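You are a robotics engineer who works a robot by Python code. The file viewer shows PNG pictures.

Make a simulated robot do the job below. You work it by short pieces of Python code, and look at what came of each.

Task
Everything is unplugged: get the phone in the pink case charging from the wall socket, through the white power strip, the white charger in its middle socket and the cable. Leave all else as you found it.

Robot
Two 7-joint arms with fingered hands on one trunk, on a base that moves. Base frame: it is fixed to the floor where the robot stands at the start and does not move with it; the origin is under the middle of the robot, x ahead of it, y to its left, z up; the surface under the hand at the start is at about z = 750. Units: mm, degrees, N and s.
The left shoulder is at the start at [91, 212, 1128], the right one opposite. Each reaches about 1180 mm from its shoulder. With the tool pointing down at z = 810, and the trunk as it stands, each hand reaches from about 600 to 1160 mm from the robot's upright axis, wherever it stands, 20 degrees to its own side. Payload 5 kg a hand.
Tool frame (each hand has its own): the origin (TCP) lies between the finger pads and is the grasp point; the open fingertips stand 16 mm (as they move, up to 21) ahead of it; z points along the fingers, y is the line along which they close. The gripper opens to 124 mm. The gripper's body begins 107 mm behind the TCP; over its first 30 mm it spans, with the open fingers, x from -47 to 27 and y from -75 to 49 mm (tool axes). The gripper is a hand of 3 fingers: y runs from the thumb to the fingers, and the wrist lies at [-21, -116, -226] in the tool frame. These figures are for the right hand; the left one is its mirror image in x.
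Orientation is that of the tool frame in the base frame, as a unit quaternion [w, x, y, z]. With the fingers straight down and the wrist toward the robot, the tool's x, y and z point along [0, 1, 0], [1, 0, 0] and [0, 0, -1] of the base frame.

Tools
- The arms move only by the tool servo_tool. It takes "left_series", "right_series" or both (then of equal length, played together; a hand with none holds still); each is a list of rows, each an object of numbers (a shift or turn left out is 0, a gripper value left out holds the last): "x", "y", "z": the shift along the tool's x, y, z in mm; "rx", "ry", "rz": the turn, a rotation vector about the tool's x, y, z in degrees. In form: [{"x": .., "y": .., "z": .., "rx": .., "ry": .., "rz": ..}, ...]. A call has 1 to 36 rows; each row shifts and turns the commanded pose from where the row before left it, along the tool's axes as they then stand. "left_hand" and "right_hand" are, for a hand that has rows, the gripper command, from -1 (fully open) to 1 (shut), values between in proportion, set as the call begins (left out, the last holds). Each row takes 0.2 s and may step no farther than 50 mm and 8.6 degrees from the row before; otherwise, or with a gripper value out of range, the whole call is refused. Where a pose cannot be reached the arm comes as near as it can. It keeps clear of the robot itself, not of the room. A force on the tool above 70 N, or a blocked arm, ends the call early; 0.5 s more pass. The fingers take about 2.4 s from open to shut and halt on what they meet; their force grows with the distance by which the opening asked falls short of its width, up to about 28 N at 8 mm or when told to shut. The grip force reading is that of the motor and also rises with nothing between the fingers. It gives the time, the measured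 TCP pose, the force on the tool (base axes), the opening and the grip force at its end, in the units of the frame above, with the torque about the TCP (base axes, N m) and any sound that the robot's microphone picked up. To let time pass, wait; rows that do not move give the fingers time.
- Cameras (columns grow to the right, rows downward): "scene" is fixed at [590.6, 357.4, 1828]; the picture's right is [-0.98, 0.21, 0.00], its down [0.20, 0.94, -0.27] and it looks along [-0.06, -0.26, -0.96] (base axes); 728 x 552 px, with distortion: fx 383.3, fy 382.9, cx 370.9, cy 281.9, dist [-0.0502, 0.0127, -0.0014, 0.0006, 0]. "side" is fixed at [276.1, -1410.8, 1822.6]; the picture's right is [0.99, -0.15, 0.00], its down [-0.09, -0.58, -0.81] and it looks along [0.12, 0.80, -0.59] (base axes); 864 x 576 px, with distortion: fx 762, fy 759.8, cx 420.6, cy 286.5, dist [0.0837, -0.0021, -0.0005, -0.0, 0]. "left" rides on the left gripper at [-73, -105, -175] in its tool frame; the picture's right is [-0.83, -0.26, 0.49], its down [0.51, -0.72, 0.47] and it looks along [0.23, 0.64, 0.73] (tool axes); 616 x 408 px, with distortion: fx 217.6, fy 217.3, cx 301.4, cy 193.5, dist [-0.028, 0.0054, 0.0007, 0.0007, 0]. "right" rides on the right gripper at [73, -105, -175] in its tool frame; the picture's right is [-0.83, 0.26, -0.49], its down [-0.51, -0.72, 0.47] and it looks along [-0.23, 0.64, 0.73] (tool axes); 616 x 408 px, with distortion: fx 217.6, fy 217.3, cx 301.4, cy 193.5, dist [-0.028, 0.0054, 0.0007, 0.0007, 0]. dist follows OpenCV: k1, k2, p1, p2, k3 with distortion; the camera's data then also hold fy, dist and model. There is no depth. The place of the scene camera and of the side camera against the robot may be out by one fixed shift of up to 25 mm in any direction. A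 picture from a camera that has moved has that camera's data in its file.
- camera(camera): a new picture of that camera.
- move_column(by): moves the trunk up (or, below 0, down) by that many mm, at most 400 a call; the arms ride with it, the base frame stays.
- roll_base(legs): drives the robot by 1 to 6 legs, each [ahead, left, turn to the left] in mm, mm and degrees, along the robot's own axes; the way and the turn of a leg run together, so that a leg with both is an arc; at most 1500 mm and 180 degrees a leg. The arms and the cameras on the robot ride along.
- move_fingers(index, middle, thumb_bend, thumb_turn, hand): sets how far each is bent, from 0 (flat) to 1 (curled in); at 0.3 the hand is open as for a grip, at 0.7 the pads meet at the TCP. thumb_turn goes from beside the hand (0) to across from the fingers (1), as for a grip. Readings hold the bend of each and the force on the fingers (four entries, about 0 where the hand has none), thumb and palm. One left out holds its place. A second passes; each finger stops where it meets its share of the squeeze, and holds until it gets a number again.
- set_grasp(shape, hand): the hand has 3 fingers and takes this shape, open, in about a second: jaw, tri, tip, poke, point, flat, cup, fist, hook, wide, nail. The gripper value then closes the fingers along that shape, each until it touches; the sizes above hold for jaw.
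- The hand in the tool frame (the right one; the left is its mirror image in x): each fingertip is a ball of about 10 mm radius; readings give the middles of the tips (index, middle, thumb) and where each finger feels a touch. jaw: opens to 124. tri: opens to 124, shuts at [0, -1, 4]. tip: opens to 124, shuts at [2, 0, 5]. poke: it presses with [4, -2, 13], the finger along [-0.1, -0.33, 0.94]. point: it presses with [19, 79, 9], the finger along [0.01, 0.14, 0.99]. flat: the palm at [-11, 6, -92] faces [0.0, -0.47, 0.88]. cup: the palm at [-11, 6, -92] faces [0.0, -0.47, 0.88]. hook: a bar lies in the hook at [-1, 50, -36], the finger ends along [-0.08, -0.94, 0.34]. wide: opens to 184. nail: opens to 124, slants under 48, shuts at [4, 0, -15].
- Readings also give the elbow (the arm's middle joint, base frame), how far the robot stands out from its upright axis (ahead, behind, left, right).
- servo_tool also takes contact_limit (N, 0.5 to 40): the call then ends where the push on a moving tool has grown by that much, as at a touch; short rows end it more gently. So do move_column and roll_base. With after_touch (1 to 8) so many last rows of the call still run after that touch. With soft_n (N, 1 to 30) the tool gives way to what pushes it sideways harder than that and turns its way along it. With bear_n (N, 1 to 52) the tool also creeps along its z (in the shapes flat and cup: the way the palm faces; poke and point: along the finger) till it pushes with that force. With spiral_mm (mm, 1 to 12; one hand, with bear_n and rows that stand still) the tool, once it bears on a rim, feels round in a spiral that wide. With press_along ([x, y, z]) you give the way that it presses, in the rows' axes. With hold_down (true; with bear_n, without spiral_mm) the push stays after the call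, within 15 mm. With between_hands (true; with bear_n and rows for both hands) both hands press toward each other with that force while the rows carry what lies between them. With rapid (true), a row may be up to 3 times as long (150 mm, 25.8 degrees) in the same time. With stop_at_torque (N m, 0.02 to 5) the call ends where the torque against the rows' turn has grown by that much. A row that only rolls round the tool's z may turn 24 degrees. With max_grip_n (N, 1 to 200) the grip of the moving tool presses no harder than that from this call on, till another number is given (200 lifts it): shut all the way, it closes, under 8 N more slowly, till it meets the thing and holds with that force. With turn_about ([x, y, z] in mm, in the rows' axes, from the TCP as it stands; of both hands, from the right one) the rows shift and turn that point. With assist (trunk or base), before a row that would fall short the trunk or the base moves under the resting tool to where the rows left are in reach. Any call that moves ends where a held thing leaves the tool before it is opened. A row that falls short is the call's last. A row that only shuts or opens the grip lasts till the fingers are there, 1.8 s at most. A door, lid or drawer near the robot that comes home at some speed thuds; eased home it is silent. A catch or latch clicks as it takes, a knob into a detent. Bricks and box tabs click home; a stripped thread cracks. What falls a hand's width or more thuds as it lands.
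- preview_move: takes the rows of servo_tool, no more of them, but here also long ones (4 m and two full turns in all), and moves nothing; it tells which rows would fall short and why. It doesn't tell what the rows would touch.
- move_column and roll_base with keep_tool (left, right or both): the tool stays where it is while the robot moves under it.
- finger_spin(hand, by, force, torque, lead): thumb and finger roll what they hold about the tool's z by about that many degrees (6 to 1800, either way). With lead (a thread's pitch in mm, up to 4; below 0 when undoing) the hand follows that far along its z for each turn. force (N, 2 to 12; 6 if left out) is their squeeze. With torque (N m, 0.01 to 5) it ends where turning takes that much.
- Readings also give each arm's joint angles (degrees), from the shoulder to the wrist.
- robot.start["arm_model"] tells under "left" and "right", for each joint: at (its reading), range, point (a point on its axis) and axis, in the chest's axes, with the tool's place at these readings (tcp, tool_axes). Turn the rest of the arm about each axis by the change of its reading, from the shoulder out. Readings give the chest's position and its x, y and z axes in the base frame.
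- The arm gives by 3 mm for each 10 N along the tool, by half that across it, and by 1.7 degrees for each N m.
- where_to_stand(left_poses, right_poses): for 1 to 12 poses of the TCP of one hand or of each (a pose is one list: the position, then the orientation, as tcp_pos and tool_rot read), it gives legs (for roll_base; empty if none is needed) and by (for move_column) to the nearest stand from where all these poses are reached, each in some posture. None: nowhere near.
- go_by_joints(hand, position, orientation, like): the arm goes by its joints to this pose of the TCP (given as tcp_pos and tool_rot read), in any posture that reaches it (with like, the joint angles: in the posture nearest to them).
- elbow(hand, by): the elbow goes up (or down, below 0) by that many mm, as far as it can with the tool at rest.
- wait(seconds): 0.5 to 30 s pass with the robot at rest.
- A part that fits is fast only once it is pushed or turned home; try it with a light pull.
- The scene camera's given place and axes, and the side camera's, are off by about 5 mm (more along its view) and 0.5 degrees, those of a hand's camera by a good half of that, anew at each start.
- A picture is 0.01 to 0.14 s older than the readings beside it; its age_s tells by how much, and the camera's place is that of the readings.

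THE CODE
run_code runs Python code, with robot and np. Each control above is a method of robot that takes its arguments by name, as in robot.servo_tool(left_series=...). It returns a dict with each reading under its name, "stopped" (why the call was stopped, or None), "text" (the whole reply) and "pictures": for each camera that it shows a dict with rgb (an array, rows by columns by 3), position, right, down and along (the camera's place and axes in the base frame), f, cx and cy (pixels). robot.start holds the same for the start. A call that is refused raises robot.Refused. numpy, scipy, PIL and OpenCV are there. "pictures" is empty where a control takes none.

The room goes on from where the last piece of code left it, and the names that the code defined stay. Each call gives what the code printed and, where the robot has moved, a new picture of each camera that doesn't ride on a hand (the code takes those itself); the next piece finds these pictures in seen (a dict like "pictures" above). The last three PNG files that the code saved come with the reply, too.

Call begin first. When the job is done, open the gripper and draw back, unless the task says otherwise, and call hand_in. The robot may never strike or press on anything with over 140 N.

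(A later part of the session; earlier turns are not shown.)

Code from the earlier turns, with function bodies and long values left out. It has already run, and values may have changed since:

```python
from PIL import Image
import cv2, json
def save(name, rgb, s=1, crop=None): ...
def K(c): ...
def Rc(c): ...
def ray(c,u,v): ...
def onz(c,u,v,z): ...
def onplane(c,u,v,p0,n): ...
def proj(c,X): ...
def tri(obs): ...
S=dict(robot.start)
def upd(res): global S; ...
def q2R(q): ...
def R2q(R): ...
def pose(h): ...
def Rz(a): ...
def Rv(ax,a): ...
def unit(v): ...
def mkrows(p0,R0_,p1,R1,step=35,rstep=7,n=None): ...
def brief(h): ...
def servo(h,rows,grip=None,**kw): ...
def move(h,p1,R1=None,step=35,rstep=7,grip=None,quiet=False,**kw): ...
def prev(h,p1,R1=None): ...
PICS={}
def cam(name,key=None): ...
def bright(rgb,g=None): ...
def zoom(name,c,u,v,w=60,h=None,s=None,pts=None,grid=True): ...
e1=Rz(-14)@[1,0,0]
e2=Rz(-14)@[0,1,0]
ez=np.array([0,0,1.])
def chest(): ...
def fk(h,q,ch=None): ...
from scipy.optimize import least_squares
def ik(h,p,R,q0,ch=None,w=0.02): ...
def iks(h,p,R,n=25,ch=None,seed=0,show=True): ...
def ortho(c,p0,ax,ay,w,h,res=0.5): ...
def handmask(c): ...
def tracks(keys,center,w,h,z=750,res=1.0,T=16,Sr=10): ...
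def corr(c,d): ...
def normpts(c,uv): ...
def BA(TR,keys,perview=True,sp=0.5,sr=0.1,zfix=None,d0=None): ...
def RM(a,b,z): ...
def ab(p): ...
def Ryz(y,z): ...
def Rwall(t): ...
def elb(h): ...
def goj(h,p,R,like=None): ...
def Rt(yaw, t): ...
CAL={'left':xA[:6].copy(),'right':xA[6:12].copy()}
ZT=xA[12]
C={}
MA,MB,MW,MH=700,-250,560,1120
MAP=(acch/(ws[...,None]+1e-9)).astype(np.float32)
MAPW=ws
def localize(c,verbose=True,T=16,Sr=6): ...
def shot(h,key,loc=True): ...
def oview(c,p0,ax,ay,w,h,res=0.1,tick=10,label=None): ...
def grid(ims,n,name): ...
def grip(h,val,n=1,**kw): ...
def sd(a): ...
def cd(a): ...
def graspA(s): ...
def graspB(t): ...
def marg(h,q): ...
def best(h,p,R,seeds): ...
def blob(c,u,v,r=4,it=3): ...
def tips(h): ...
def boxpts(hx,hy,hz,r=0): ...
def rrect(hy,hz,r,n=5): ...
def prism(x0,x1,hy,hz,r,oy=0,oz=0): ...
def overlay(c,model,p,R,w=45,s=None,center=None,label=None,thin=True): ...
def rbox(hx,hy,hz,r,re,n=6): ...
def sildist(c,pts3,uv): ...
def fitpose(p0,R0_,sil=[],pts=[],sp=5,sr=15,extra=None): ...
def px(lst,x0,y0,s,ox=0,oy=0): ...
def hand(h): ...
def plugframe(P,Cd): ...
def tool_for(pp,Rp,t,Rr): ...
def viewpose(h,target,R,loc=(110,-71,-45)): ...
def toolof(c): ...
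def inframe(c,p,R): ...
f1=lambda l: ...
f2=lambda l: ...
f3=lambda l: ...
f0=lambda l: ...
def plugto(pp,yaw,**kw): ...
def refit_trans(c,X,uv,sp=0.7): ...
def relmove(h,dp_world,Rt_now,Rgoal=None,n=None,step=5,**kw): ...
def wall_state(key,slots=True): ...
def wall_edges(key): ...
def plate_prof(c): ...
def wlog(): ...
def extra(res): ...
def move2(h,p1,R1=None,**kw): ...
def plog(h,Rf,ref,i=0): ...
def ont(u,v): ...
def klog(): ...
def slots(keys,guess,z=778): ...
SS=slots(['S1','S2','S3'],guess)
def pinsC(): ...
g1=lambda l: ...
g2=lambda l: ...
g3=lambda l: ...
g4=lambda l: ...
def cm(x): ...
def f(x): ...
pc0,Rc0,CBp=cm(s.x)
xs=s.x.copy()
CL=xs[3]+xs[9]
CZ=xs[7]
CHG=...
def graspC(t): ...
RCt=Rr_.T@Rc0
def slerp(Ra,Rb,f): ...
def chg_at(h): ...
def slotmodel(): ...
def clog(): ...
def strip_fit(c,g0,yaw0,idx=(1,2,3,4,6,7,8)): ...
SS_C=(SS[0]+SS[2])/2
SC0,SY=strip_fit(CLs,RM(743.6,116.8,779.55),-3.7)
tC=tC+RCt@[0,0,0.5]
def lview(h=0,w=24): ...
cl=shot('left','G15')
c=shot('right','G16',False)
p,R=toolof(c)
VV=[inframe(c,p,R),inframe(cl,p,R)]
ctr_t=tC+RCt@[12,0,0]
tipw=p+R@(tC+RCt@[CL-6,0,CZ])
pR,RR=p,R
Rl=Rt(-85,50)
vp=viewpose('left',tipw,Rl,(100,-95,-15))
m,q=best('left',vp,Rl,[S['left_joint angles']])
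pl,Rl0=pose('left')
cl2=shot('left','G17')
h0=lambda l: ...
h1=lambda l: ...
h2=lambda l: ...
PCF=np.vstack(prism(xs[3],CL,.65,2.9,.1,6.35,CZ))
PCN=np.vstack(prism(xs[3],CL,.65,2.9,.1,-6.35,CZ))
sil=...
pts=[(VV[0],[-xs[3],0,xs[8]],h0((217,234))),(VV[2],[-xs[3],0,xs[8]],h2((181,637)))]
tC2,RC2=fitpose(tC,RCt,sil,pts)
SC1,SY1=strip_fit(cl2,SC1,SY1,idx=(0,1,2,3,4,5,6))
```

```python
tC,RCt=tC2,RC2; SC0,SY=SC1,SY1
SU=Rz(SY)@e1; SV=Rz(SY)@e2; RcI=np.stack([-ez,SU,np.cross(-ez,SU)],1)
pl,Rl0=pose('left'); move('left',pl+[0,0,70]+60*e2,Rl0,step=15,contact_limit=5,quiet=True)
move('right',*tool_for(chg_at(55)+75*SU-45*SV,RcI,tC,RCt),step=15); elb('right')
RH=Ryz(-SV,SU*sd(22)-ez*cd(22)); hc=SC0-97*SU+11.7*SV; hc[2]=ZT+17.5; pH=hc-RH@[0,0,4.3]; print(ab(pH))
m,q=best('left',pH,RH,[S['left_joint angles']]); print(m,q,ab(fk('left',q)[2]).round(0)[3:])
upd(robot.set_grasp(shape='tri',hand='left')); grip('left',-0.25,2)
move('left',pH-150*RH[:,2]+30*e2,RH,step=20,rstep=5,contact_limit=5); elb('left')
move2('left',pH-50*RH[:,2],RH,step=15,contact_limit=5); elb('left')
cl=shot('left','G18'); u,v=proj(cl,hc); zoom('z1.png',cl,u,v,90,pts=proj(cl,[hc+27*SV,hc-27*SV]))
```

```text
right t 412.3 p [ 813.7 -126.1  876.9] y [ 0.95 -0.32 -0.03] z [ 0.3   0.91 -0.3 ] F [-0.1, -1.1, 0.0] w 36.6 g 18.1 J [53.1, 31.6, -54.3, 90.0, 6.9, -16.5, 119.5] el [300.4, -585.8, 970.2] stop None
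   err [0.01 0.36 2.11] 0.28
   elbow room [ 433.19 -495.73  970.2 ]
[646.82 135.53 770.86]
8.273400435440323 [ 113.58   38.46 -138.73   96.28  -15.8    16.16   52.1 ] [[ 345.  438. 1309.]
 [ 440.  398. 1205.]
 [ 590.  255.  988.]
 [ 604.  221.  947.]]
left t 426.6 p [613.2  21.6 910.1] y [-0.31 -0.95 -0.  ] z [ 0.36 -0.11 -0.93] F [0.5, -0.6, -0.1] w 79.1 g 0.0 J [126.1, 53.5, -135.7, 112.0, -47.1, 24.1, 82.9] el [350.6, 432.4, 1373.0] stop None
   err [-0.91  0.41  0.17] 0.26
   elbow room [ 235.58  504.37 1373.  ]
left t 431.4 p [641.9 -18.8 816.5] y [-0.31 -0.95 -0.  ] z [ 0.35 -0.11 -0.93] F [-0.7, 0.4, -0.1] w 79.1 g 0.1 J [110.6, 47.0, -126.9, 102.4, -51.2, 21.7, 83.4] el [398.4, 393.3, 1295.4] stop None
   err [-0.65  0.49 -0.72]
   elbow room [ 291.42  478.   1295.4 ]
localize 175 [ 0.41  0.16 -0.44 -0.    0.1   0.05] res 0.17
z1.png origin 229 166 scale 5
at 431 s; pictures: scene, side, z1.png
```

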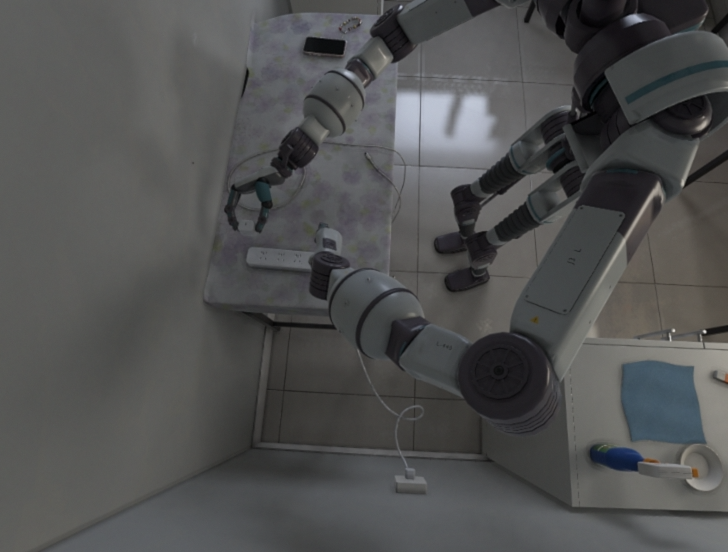

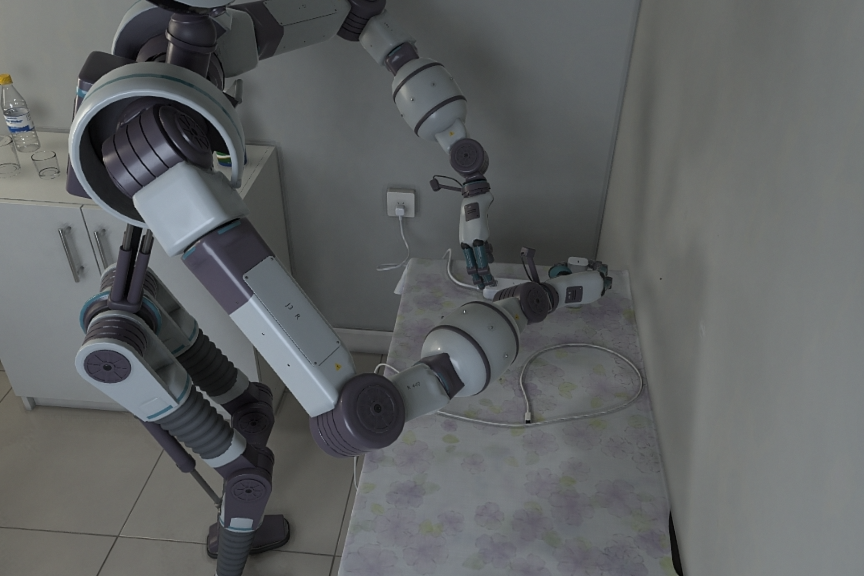

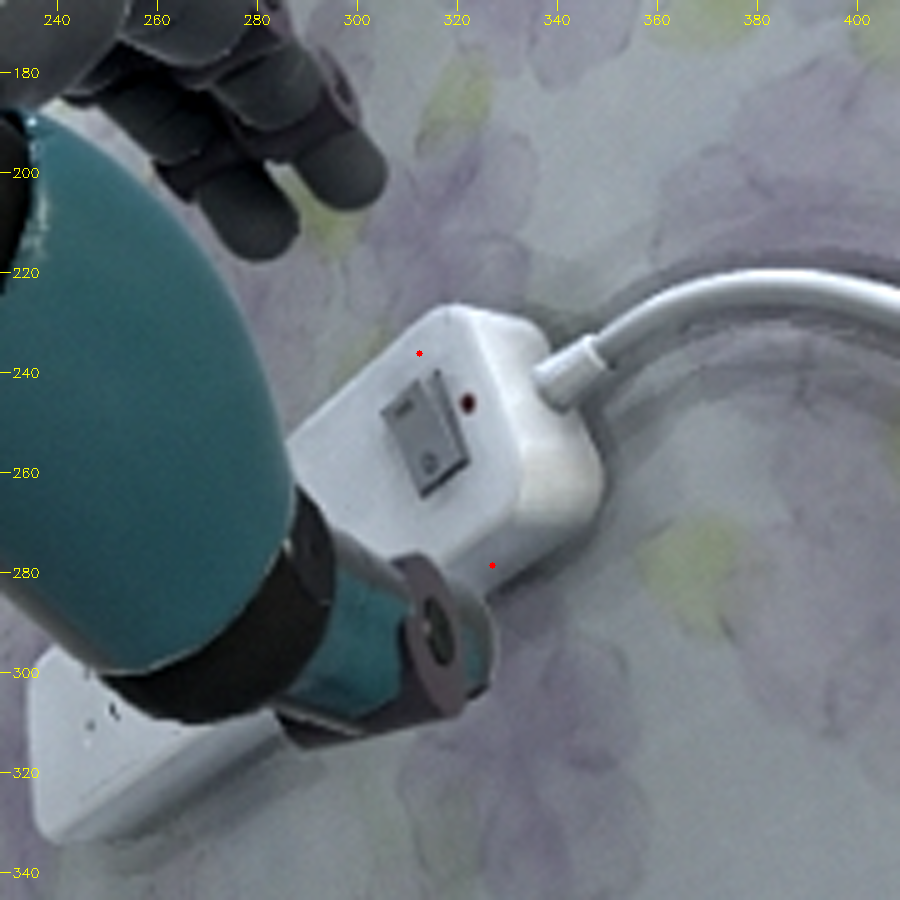

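```python
move2('left',pH+[0,0,0.5],RH,step=10,contact_limit=4)
grip('left',1.0,5,max_grip_n=16); hand('left')
c=shot('right','G19'); save('r.png',c['rgb'],2)
im=oview(c,RM(745,125,779.55),e1,-e2,200,90,0.18); Image.fromarray(im).save('z1.png')
```

```text
left t 433.7 p [660.7 -26.3 771.5] y [-0.3  -0.95 -0.  ] z [ 0.36 -0.11 -0.93] F [-0.5, 0.4, -0.5] w 79.1 g 0.1 J [104.1, 44.4, -123.5, 96.2, -49.6, 21.4, 79.2] el [409.4, 374.9, 1256.0] stop None
   err [ 0.31 -1.33  0.14]
left {'width': 47.1, 'gripper_force': 16.2, 'finger forces': [8.1, 8.0, 0.0, 0.0, 16.3, 0.0], 'fingertips': [[-12.3, 30.8, 5.0], [12.8, 32.0, 4.7], [-0.2, -37.8, 3.4]], 'touch': [[-12.1, 24.1, 4.8], [13.1, 24.5, 5.7], [-0.3, -29.8, 2.8]], 'ft_force': [0.4, -0.2, -0.1], 'moment': [-0.02, 0.04, -0.03]}
localize 14 [ 0.59 -0.87 -0.27  0.01 -0.01 -0.11] res 0.11
at 436 s; pictures: scene, side, r.png, z1.png
```

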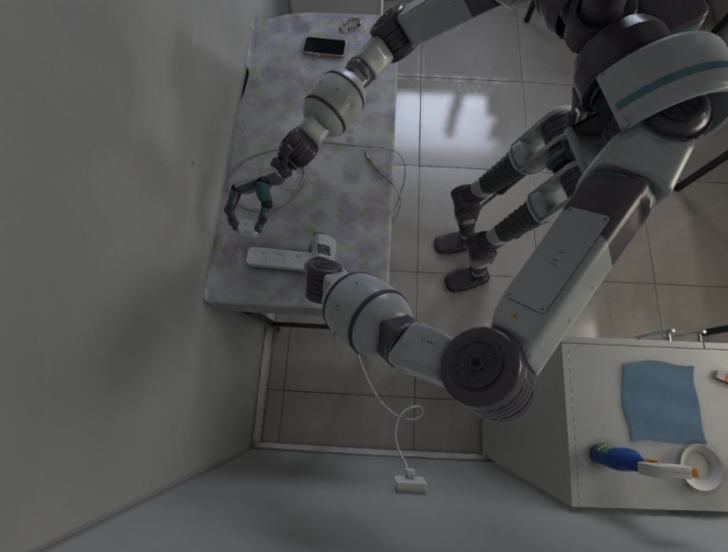

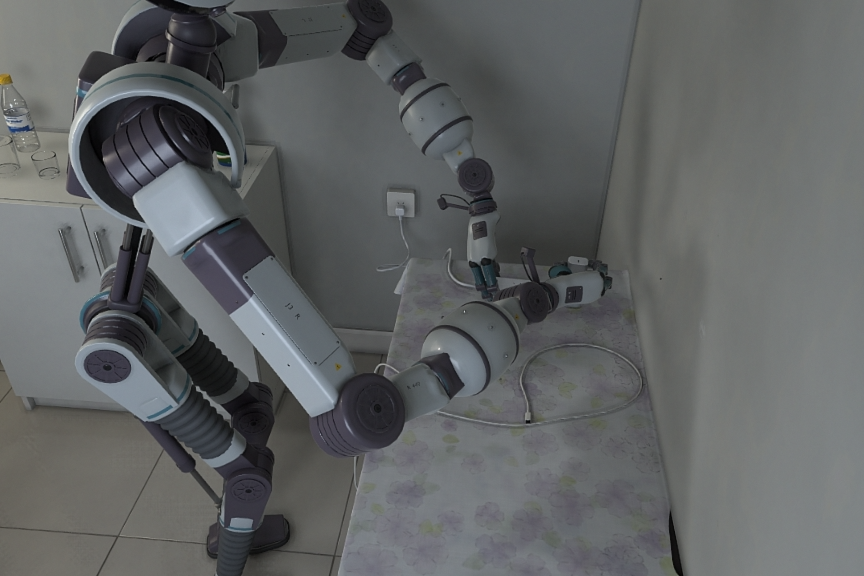

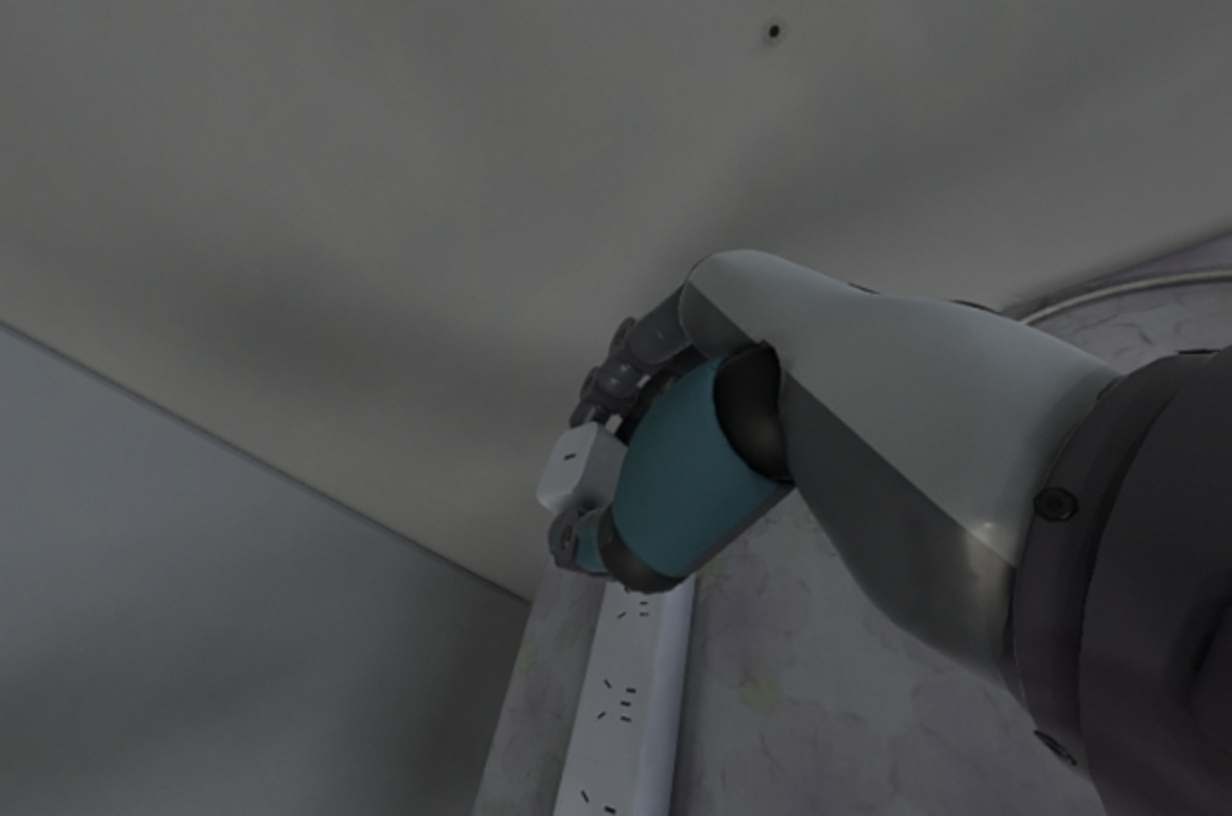

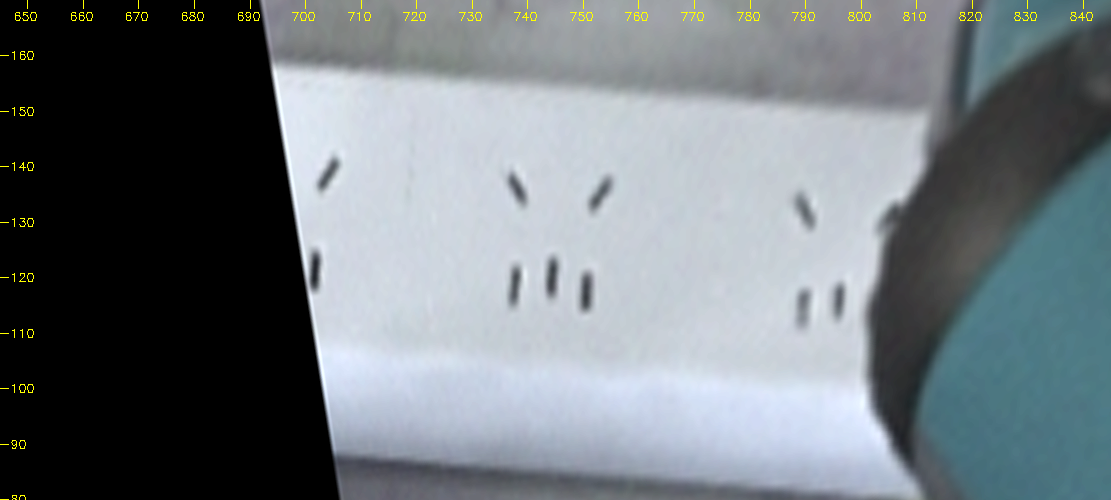

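```python
SC0,SY=strip_fit(c,RM(744.5,118,779.55),-4.5,idx=(0,1,2,3,4,7))
SU=Rz(SY)@e1; SV=Rz(SY)@e2; RcI=np.stack([-ez,SU,np.cross(-ez,SU)],1)
p,R=toolof(c)
pg,Rg=tool_for(chg_at(22),RcI,tC,RCt); relmove('right',pg-p,R,Rg,step=8,contact_limit=4); print(S['stopped'])
def slotsW(): 
    X=SC0+((SS-SS_C)@Rz(1.5-14))@Rz(SY-14).T; X[:,2]=779.55; return X
def rfix(key,idx=(5,6)):
    c=shot('right',key,False); X=slotsW()[list(idx)]; uv=np.array([blob(c,*q) for q in proj(c,X)]); c=refit_trans(c,X,uv); C[key]=c
    p,R=toolof(c); print('tip (down,S,T)',(p+R@(tC+RCt@[CL,0,CZ])-SC0)@RcI); return c,p,R
c,p,R=rfix('G20'); save('r.png',c['rgb'],2)
u,v=proj(c,slotsW()[5]); zoom('z1.png',c,u,v,40,pts=proj(c,slotsW()))
```

```text
strip [744.2  117.9  779.55] -4.315674583945247 [ 0.14 -0.05  0.03 -0.05 -0.16 -0.12 -0.13  0.09  0.09 -0.05  0.04  0.28]
None
cam shift [-0.66 -1.48 -1.04] res [ 0.17  0.15 -0.1  -0.14]
tip (down,S,T) [-20.88  -0.46  -0.27]
z1.png origin 293 283 scale 12
at 441 s; pictures: scene, side, r.png, z1.png
```

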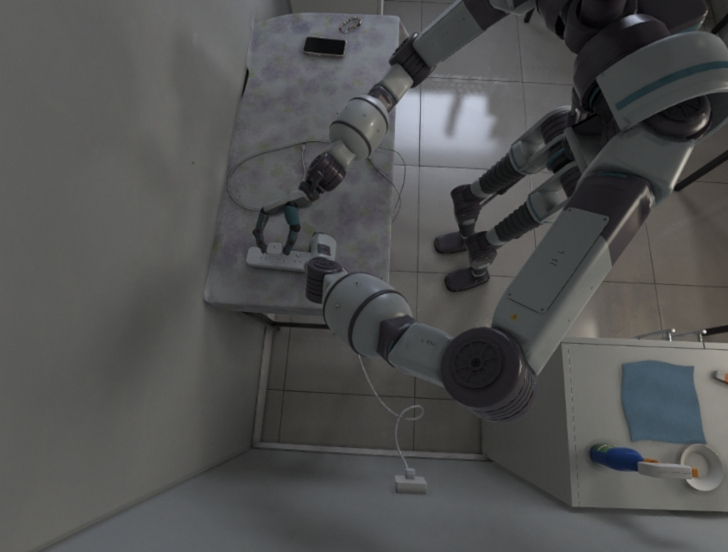

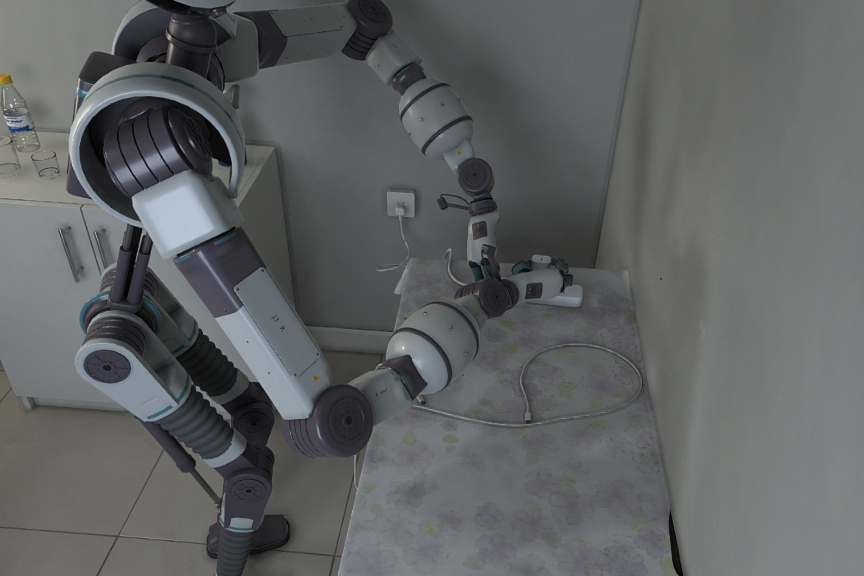

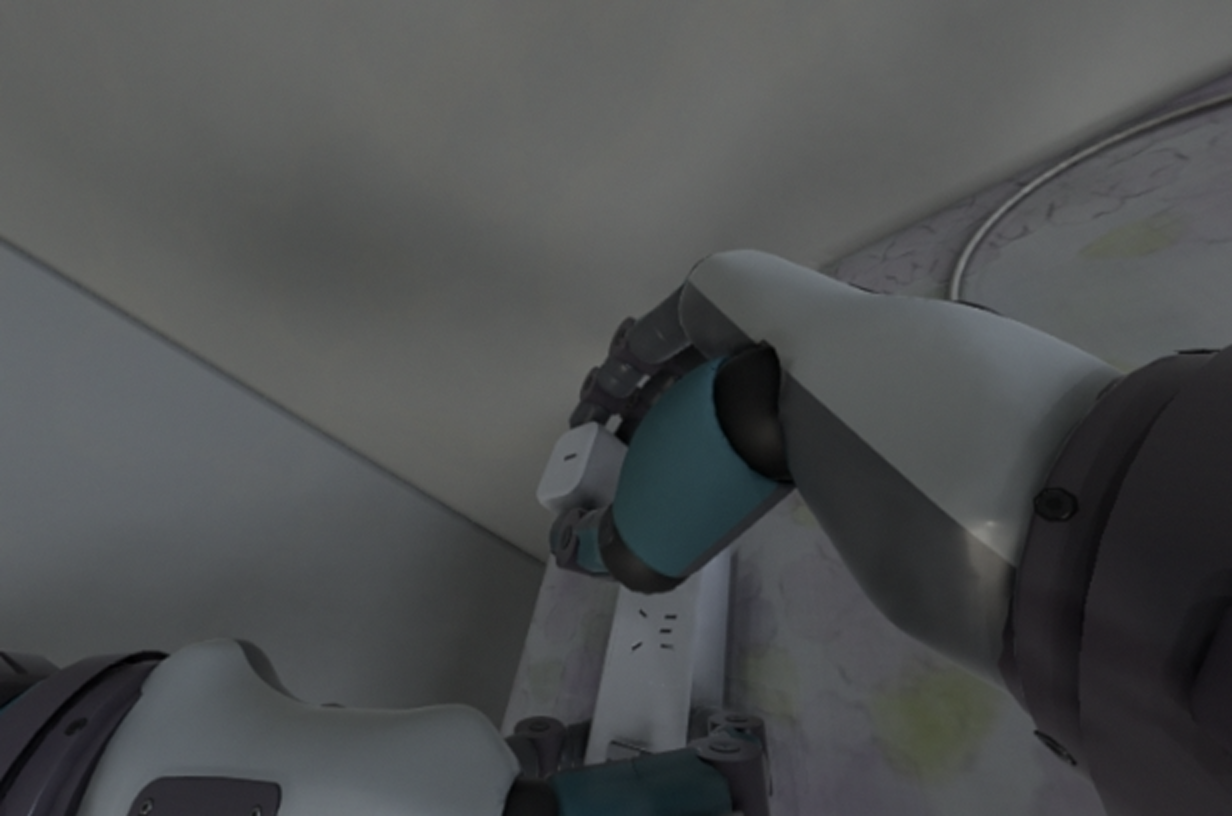

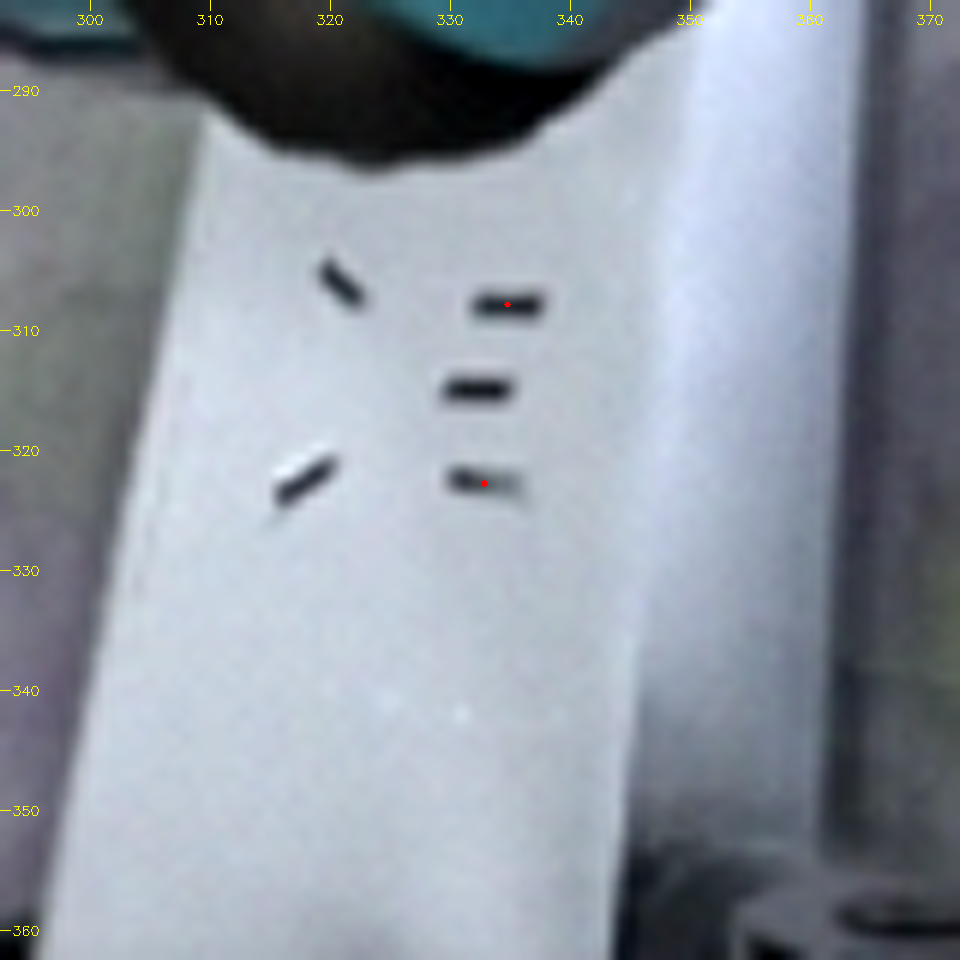

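```python
pg,Rg=tool_for(chg_at(2.5),RcI,tC,RCt); relmove('right',pg-p,R,Rg,step=4,contact_limit=4); print(S['stopped'])
c,p,R=rfix('G21')
d=(p+R@(tC+RCt@[CL,0,CZ])-SC0)@RcI
relmove('right',-RcI@[-1,d[1],d[2]],R); c,p,R=rfix('G22')
PAc=[float(v) for v in RCt[:,0]]
res=servo('right',[{'x':0.0}]*4,bear_n=12,spiral_mm=2.5,press_along=PAc); extra(res)
F,R=clog(); hand('right'); hand('left')
c,p,R=rfix('G23')
grid([overlay(inframe(k,*toolof(k)),CHG,tC,RCt,50,6) for k in (C['G21'],c)],2,'z1.png')
```

```text
None
cam shift [-0.31 -0.74 -0.64] res [ 0.06  0.04 -0.02 -0.03]
tip (down,S,T) [-2.89  0.04  0.5 ]
cam shift [-0.5  -0.96 -0.71] res [ 0.25  0.16 -0.21 -0.16]
tip (down,S,T) [-3.1  -0.33  0.81]
stopped in row 4 (right hand): it sank and bears again, or is held from two sides; the commanded pose is now the measured one {'left_mean force': [-2.06, 0.72, 0.0], 'right_mean force': [0.38, 0.41, 4.9], 'the right tool went since the first touch': [-1.2, 1.6, -9.4]}
tip (down,S,T) [ 9.27 -2.61 -2.17] ang [-0.58 -1.02  1.24] F [-3.4  -0.57 -0.76] M [ 0.04 -0.   -0.04]
right {'width': 36.2, 'gripper_force': 26.3, 'finger forces': [11.9, 11.5, 0.0, 0.1, 24.1, 0.1], 'fingertips': [[11.8, 27.4, 5.3], [-12.8, 26.7, 3.8], [1.0, -31.3, 2.5]], 'touch': [[11.9, 20.3, 4.6], [-12.0, 19.9, 4.5], [1.0, -22.6, 3.3]], 'ft_force': [-0.3, 0.9, 3.4], 'moment': [0.01, 0.04, -0.04]}
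left {'width': 45.8, 'gripper_force': 15.8, 'finger forces': [7.7, 8.0, 0.0, 0.0, 16.0, 0.0], 'fingertips': [[-12.3, 30.8, 5.0], [12.0, 31.2, 5.2], [-0.8, -38.0, 3.9]], 'touch': [[-11.9, 24.4, 5.3], [12.1, 23.8, 5.1], [-1.4, -30.0, 4.3]], 'ft_force': [-1.7, 0.2, 1.5], 'moment': [0.0, 0.0, 0.0]}
cam shift [-2.79  0.3  -1.99] res [ 1.54  0.21 -1.56 -0.09]
tip (down,S,T) [11.27 -5.35 -1.58]
at 449 s; pictures: scene, side, z1.png
```

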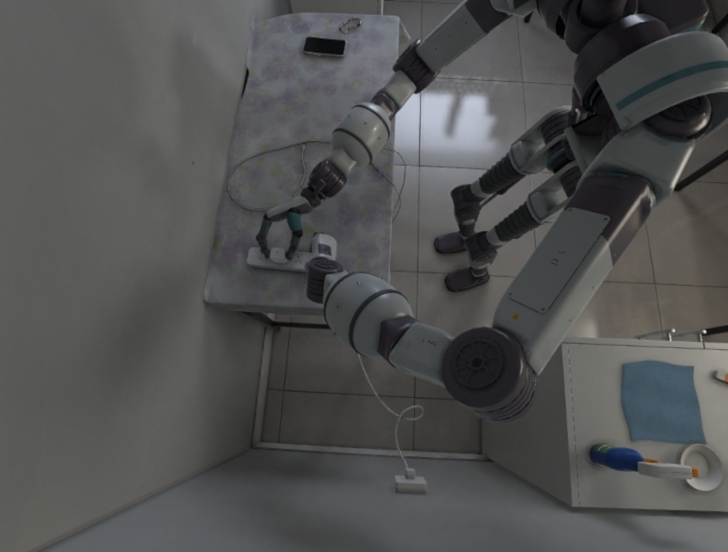

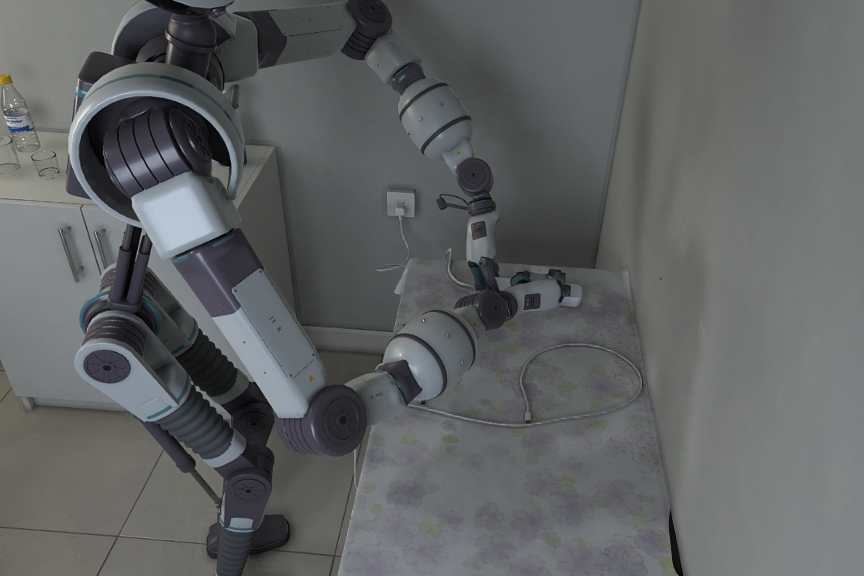

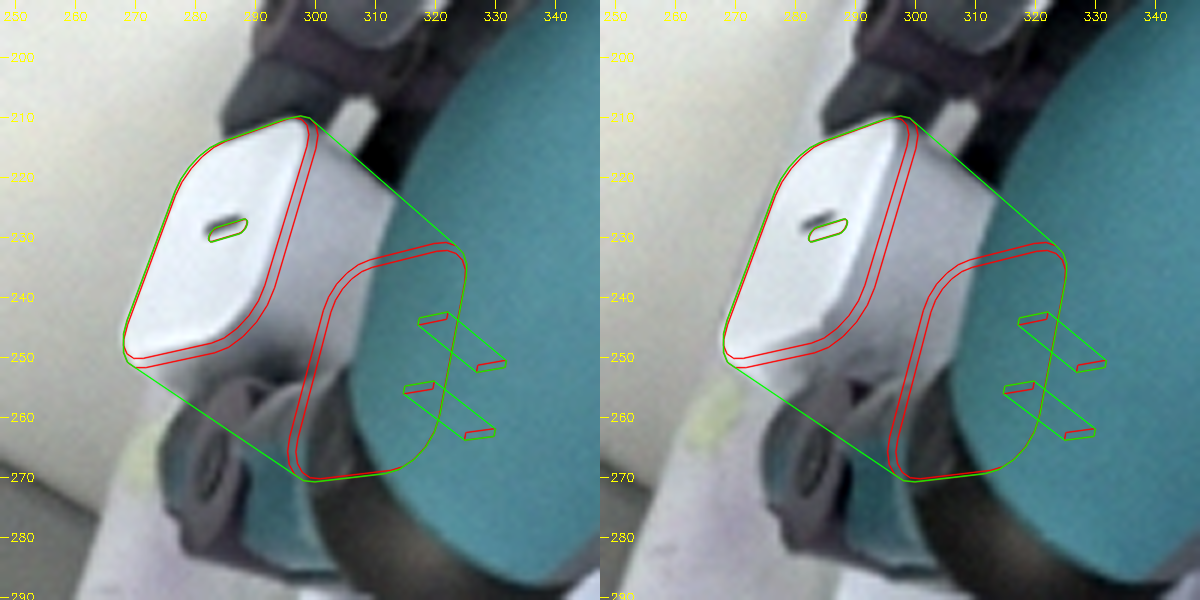

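```python
for i in range(8):
    relmove('right',-1.5*ez-0.35*SV-0.1*SU,R); F,R=clog()
    if F[0]<-16: break
relmove('right',7*ez+1.5*SV,R,step=3); F,R=clog()
grip('right',-0.1,3); hand('right')
p,R=pose('right'); move('right',p+60*ez-25*SV,R,step=10,contact_limit=4)
c=shot('right','G24'); 
grid([overlay(c,CHG,chg_at(-dd),RcI,45,7) for dd in (10,16.7)],2,'z1.png')
```

```text
tip (down,S,T) [ 8.41 -2.71 -2.89] ang [-0.58 -0.88  1.32] F [-4.7  -0.92 -0.54] M [ 0.05 -0.01 -0.03]
tip (down,S,T) [ 8.77 -2.56 -2.91] ang [-0.6  -0.83  1.33] F [-8.   -0.41 -0.92] M [ 0.11 -0.02 -0.05]
tip (down,S,T) [11.65 -2.23 -1.92] ang [-0.59 -0.71  1.29] F [-9.2  -1.26 -1.27] M [ 0.03  0.03 -0.05]
tip (down,S,T) [11.49 -0.96 -1.39] ang [-0.49 -0.75  1.32] F [-9.4  -0.6  -0.86] M [ 0.04  0.03 -0.06]
tip (down,S,T) [14.04 -2.9  -0.82] ang [-0.56 -0.73  1.32] F [-11.2   -1.17  -0.98] M [ 0.04  0.09 -0.03]
tip (down,S,T) [13.97 -2.61 -0.92] ang [-0.56 -0.69  1.42] F [-12.4   -0.38  -2.09] M [ 0.05  0.09 -0.03]
tip (down,S,T) [14.64 -1.9  -1.12] ang [-0.57 -0.65  1.61] F [-12.     1.17  -1.86] M [ 0.01  0.05 -0.01]
tip (down,S,T) [17.75 -2.03  0.08] ang [-0.63 -0.6   1.7 ] F [-10.5    0.95  -0.31] M [0.01 0.06 0.2 ]
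tip (down,S,T) [15.98 -1.97  0.52] ang [-0.51 -1.05  1.27] F [ 1.9  -0.03 -0.09] M [ 0.06  0.02 -0.05]
right {'width': 66.3, 'gripper_force': 0.0, 'finger forces': [0.1, 0.0, 0.0, 0.0, 0.0, 0.1], 'fingertips': [[11.4, 42.6, 5.4], [-12.8, 42.6, 5.3], [-0.3, -44.7, 4.2]], 'touch': [[12.4, 20.0, 5.0], [-12.5, 20.8, 4.7], [1.0, -22.5, 2.6]], 'ft_force': [-0.4, 0.6, -0.4], 'moment': [-0.02, 0.03, 0.02]}
right t 466.7 p [746.3 -82.  864.2] y [ 0.95 -0.32 -0.01] z [ 0.3   0.9  -0.32] F [-0.2, -0.1, -0.3] w 66.4 g 0.0 J [43.9, 28.2, -49.4, 98.0, -0.7, -22.5, 117.2] el [249.9, -561.1, 922.3] stop None
   err [0.66 1.03 0.1 ] 0.0
localize 10 [ 0.28 -0.09 -0.64  0.    0.1  -0.03] res 0.12
at 467 s; pictures: scene, side, z1.png
```

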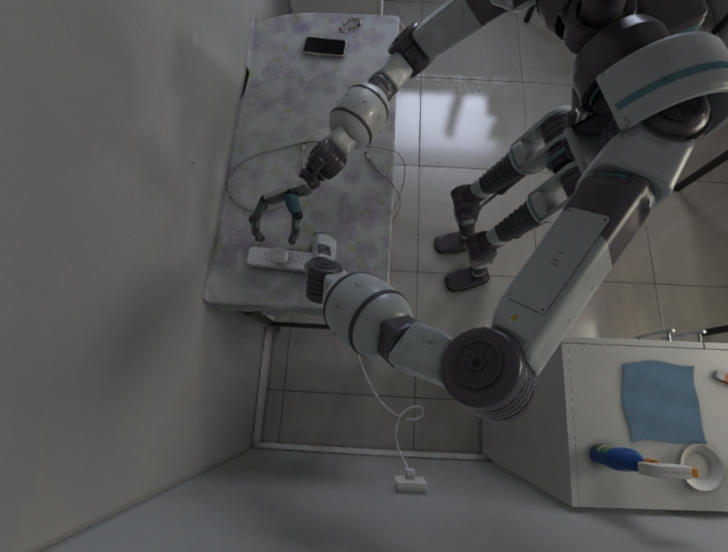

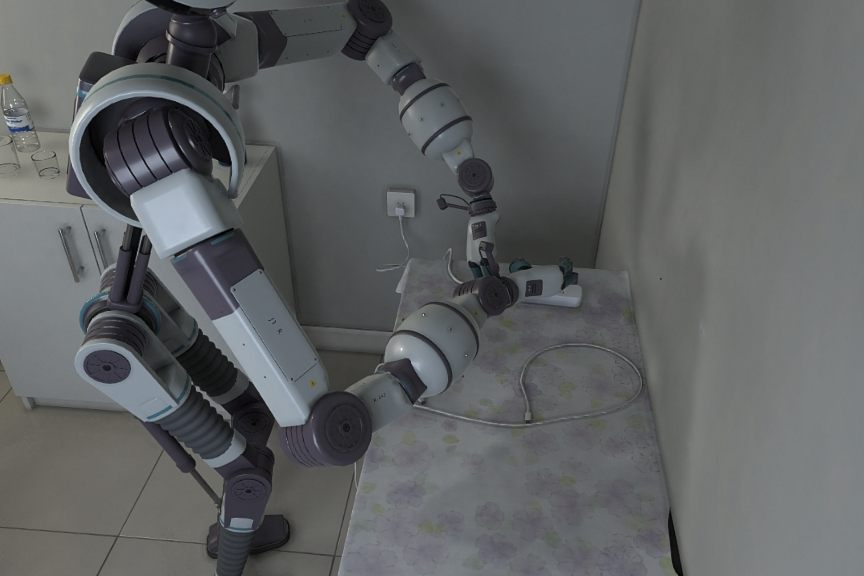

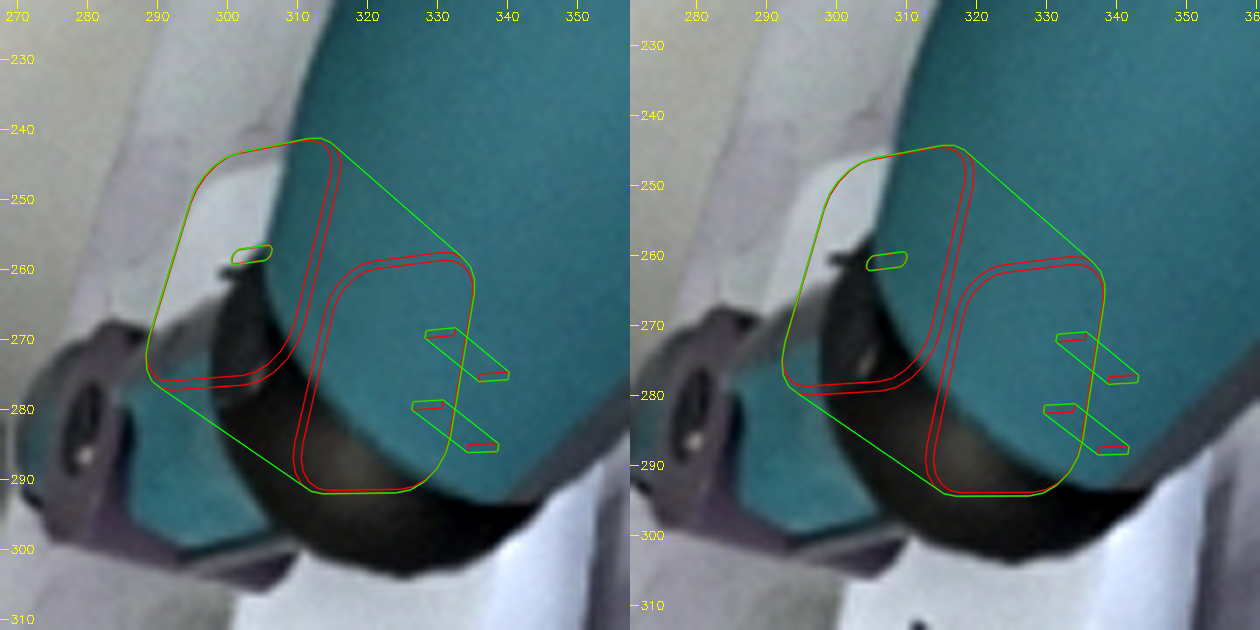

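```python
ctrC=chg_at(-16.7)
Rr=Rt(10,0); vp=viewpose('right',ctrC,Rr,(120,-30,60)); print(ab(vp))
move('right',p+90*ez-90*SV,R,step=20,quiet=True,contact_limit=5)
move('right',RM(830,-10,850),Rt(0,0),step=20,rstep=5,contact_limit=5); elb('right')
c1=shot('right','G25')
move('right',RM(800,-40,830),Ryz(e1,e2*sd(35)-ez*cd(35)),step=20,rstep=5,contact_limit=5); elb('right')
c2=shot('right','G26')
grid([overlay(k,CHG,ctrC,RcI,50,6) for k in (c1,c2)]+[overlay(k,[],ctrC,RcI,50,6) for k in (c1,c2)],2,'z1.png')
```

```text
[821.16  30.35 859.88]
right t 475.0 p [ 803.8 -209.3  849. ] y [ 1. -0. -0.] z [-0. -0. -1.] F [0.3, 0.4, -0.4] w 66.4 g 0.0 J [87.2, 32.9, -86.7, 91.7, 36.0, -65.5, 70.0] el [441.0, -591.3, 1151.3] stop None
   err [ 0.87  1.2  -1.  ] 0.27
   elbow room [ 570.95 -467.05 1151.3 ]
localize 333 [ 1.12  2.02  0.38  0.3  -0.09 -0.  ] res 0.5
right t 477.4 p [ 766.9 -233.5  830.2] y [ 0.97 -0.24  0.  ] z [ 0.14  0.56 -0.82] F [0.6, 0.0, -0.8] w 66.4 g 0.0 J [69.2, 45.3, -73.3, 100.1, 26.5, -41.7, 96.2] el [331.8, -677.2, 1084.0] stop None
   err [ 0.34 -1.15  0.2 ] 0.25
   elbow room [ 485.77 -576.81 1084.  ]
localize 142 [-2.    0.28 -2.56  0.07  0.13 -0.16] res 0.85
at 477 s; pictures: scene, side, z1.png
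```

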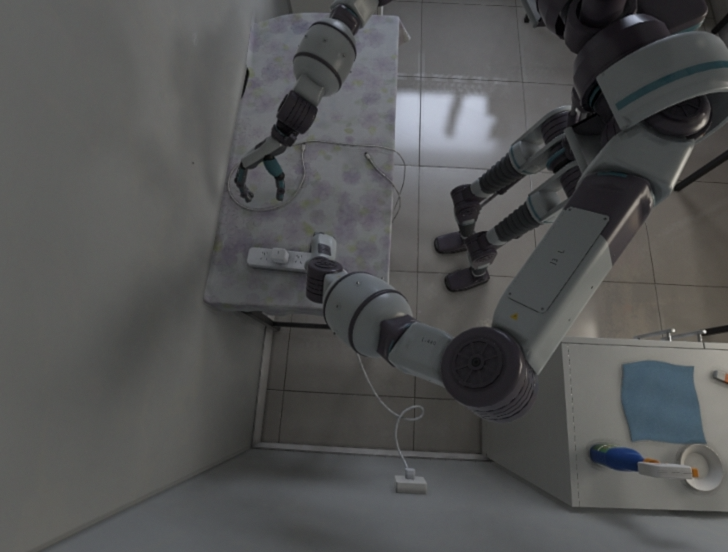

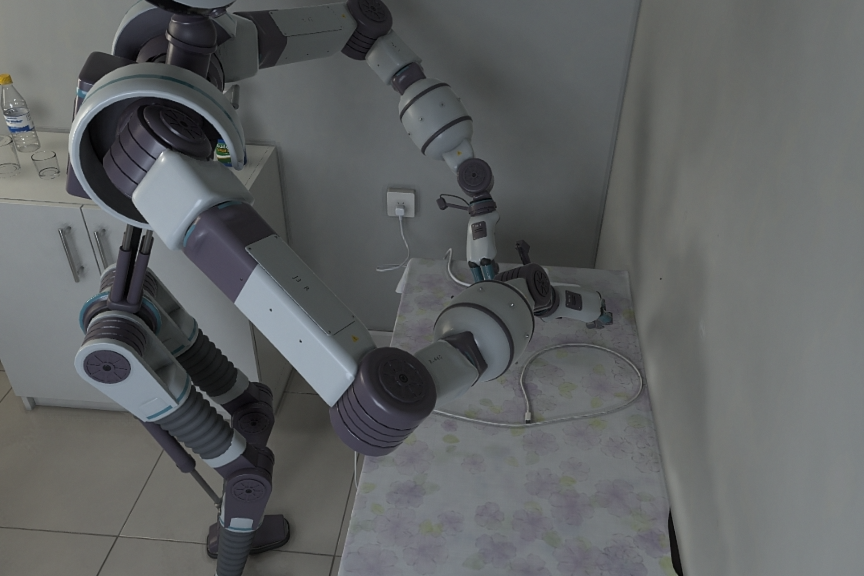

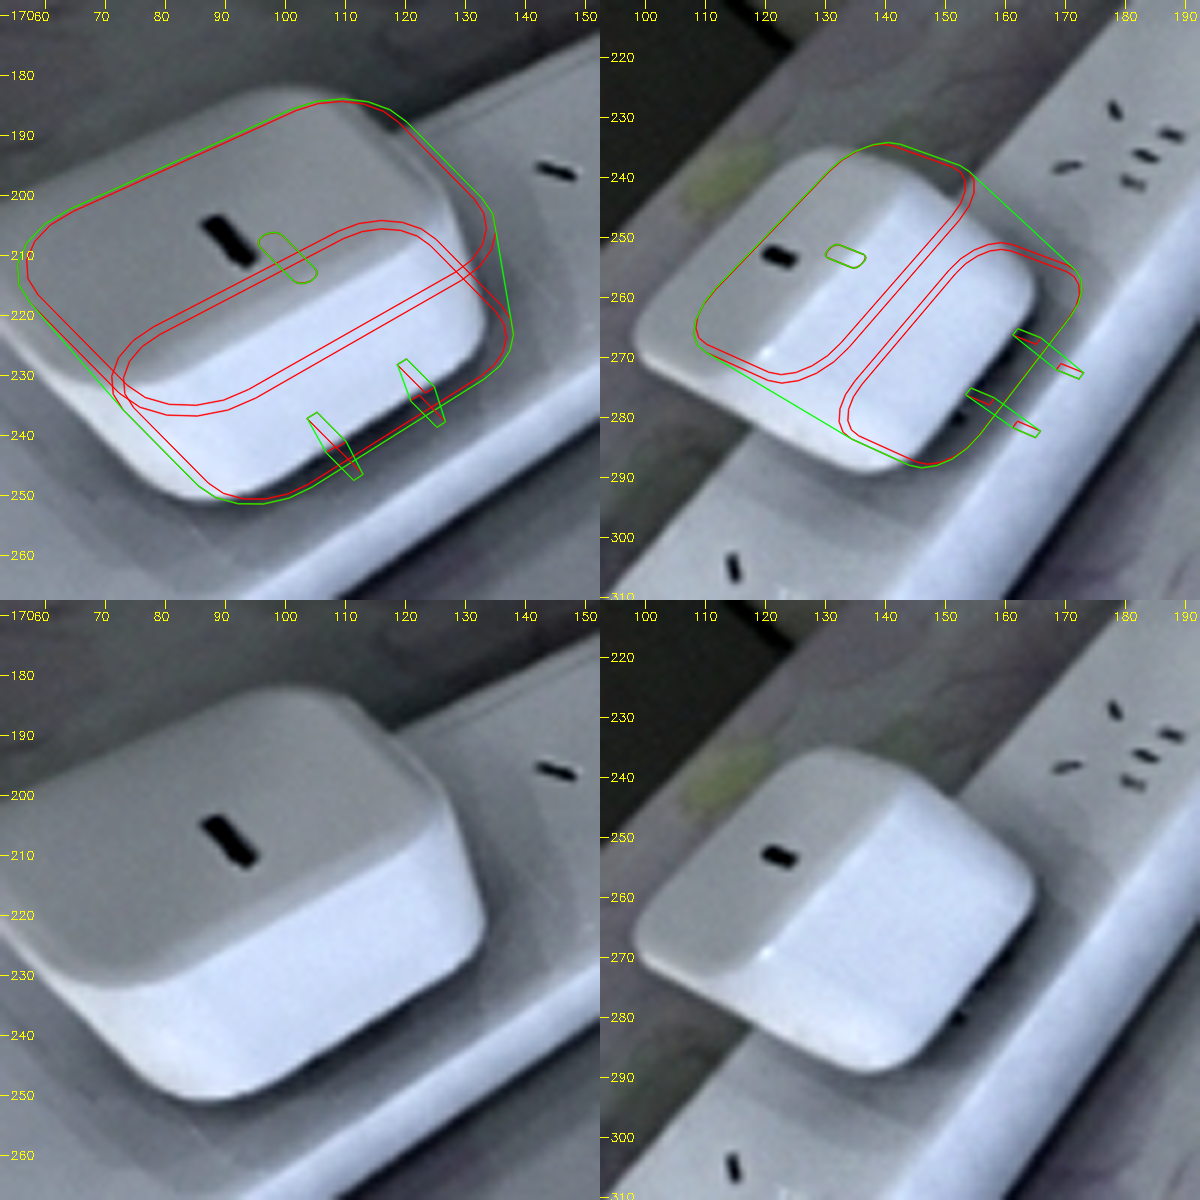

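```python
_loc=localize
def localize(c,verbose=True,T=16,Sr=7):
    im,u,v,X=ortho(c,RM(MA,MB,ZT),e1,-e2,MW,MH,1.0)
    m=cv2.remap(handmask(c),u.astype(np.float32),v.astype(np.float32),cv2.INTER_NEAREST)
    gu=np.gradient(u);gv=np.gradient(v); J=np.abs(gu[0]*gv[1]-gu[1]*gv[0]); m=m*(J>0.2)
    g=im.astype(np.float32); g=cv2.GaussianBlur(g,(0,0),1.0)-cv2.GaussianBlur(g,(0,0),7)
    uv=[];XX=[]; u=u.astype(np.float32); v=v.astype(np.float32)
    for y in range(T+Sr,MH-T-Sr,12):
        for x in range(T+Sr,MW-T-Sr,12):
            if not m[y-T-Sr:y+T+Sr+1,x-T-Sr:x+T+Sr+1].all() or MAPW[y,x]<0.05: continue
            t=MAP[y-T:y+T+1,x-T:x+T+1]
            if t.std()>4.5 or np.abs(t).max()>22: continue
            r=cv2.matchTemplate(g[y-T-Sr:y+T+Sr+1,x-T-Sr:x+T+Sr+1],t,cv2.TM_CCOEFF_NORMED)
            _,mx,_,(a,b)=cv2.minMaxLoc(r)
            if mx<0.75 or a in(0,2*Sr) or b in(0,2*Sr): continue
            da=(r[b,a-1]-r[b,a+1])/(2*(r[b,a-1]-2*mx+r[b,a+1])); db=(r[b-1,a]-r[b+1,a])/(2*(r[b-1,a]-2*mx+r[b+1,a]))
            pt=(float(x+a-Sr+da),float(y+b-Sr+db))
            uv.append([cv2.getRectSubPix(u,(1,1),pt)[0,0],cv2.getRectSubPix(v,(1,1),pt)[0,0]]); XX.append(X[y,x])
    if len(uv)<8:
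        if verbose: print('localize: too few',len(uv))
        return c
    uv=np.array(uv);XX=np.array(XX); d=np.zeros(6)
    for sc in (3,1,0.3):
        def f(d):
            r=(proj(corr(c,d),XX)-uv).ravel()/sc; r=np.sign(r)*np.sqrt(np.log1p(r*r))*sc/0.3
            return np.r_[r,d/np.array([.7]*3+[.12]*3)]
        d=least_squares(f,d).x
    c2=corr(c,d); global LASTLOC; LASTLOC=(XX,uv,proj(c2,XX))
    if verbose: print('localize',len(uv),d,'res',np.median(np.linalg.norm(proj(c2,XX)-uv,axis=1)).round(2))
    return c2
for k in ('G25','G26'): C[k]=localize(corr(PICS[k],CAL['right']))
XX,uv,pp=LASTLOC
im=cv2.resize(bright(C['G26']['rgb']),None,fx=2,fy=2)
for a,b in zip(uv,pp): cv2.line(im,tuple((a*2).astype(int)),tuple((a*2+(b-a)*20).astype(int)),(255,0,0),1); cv2.circle(im,tuple((a*2).astype(int)),2,(0,255,0),-1)
Image.fromarray(im).save('z1.png')
```

```text
localize 321 [ 1.09  2.03  0.39  0.3  -0.08 -0.01] res 0.5
localize 141 [-1.9   0.15 -2.52  0.04  0.1  -0.17] res 0.85
at 477 s; pictures: z1.png
```

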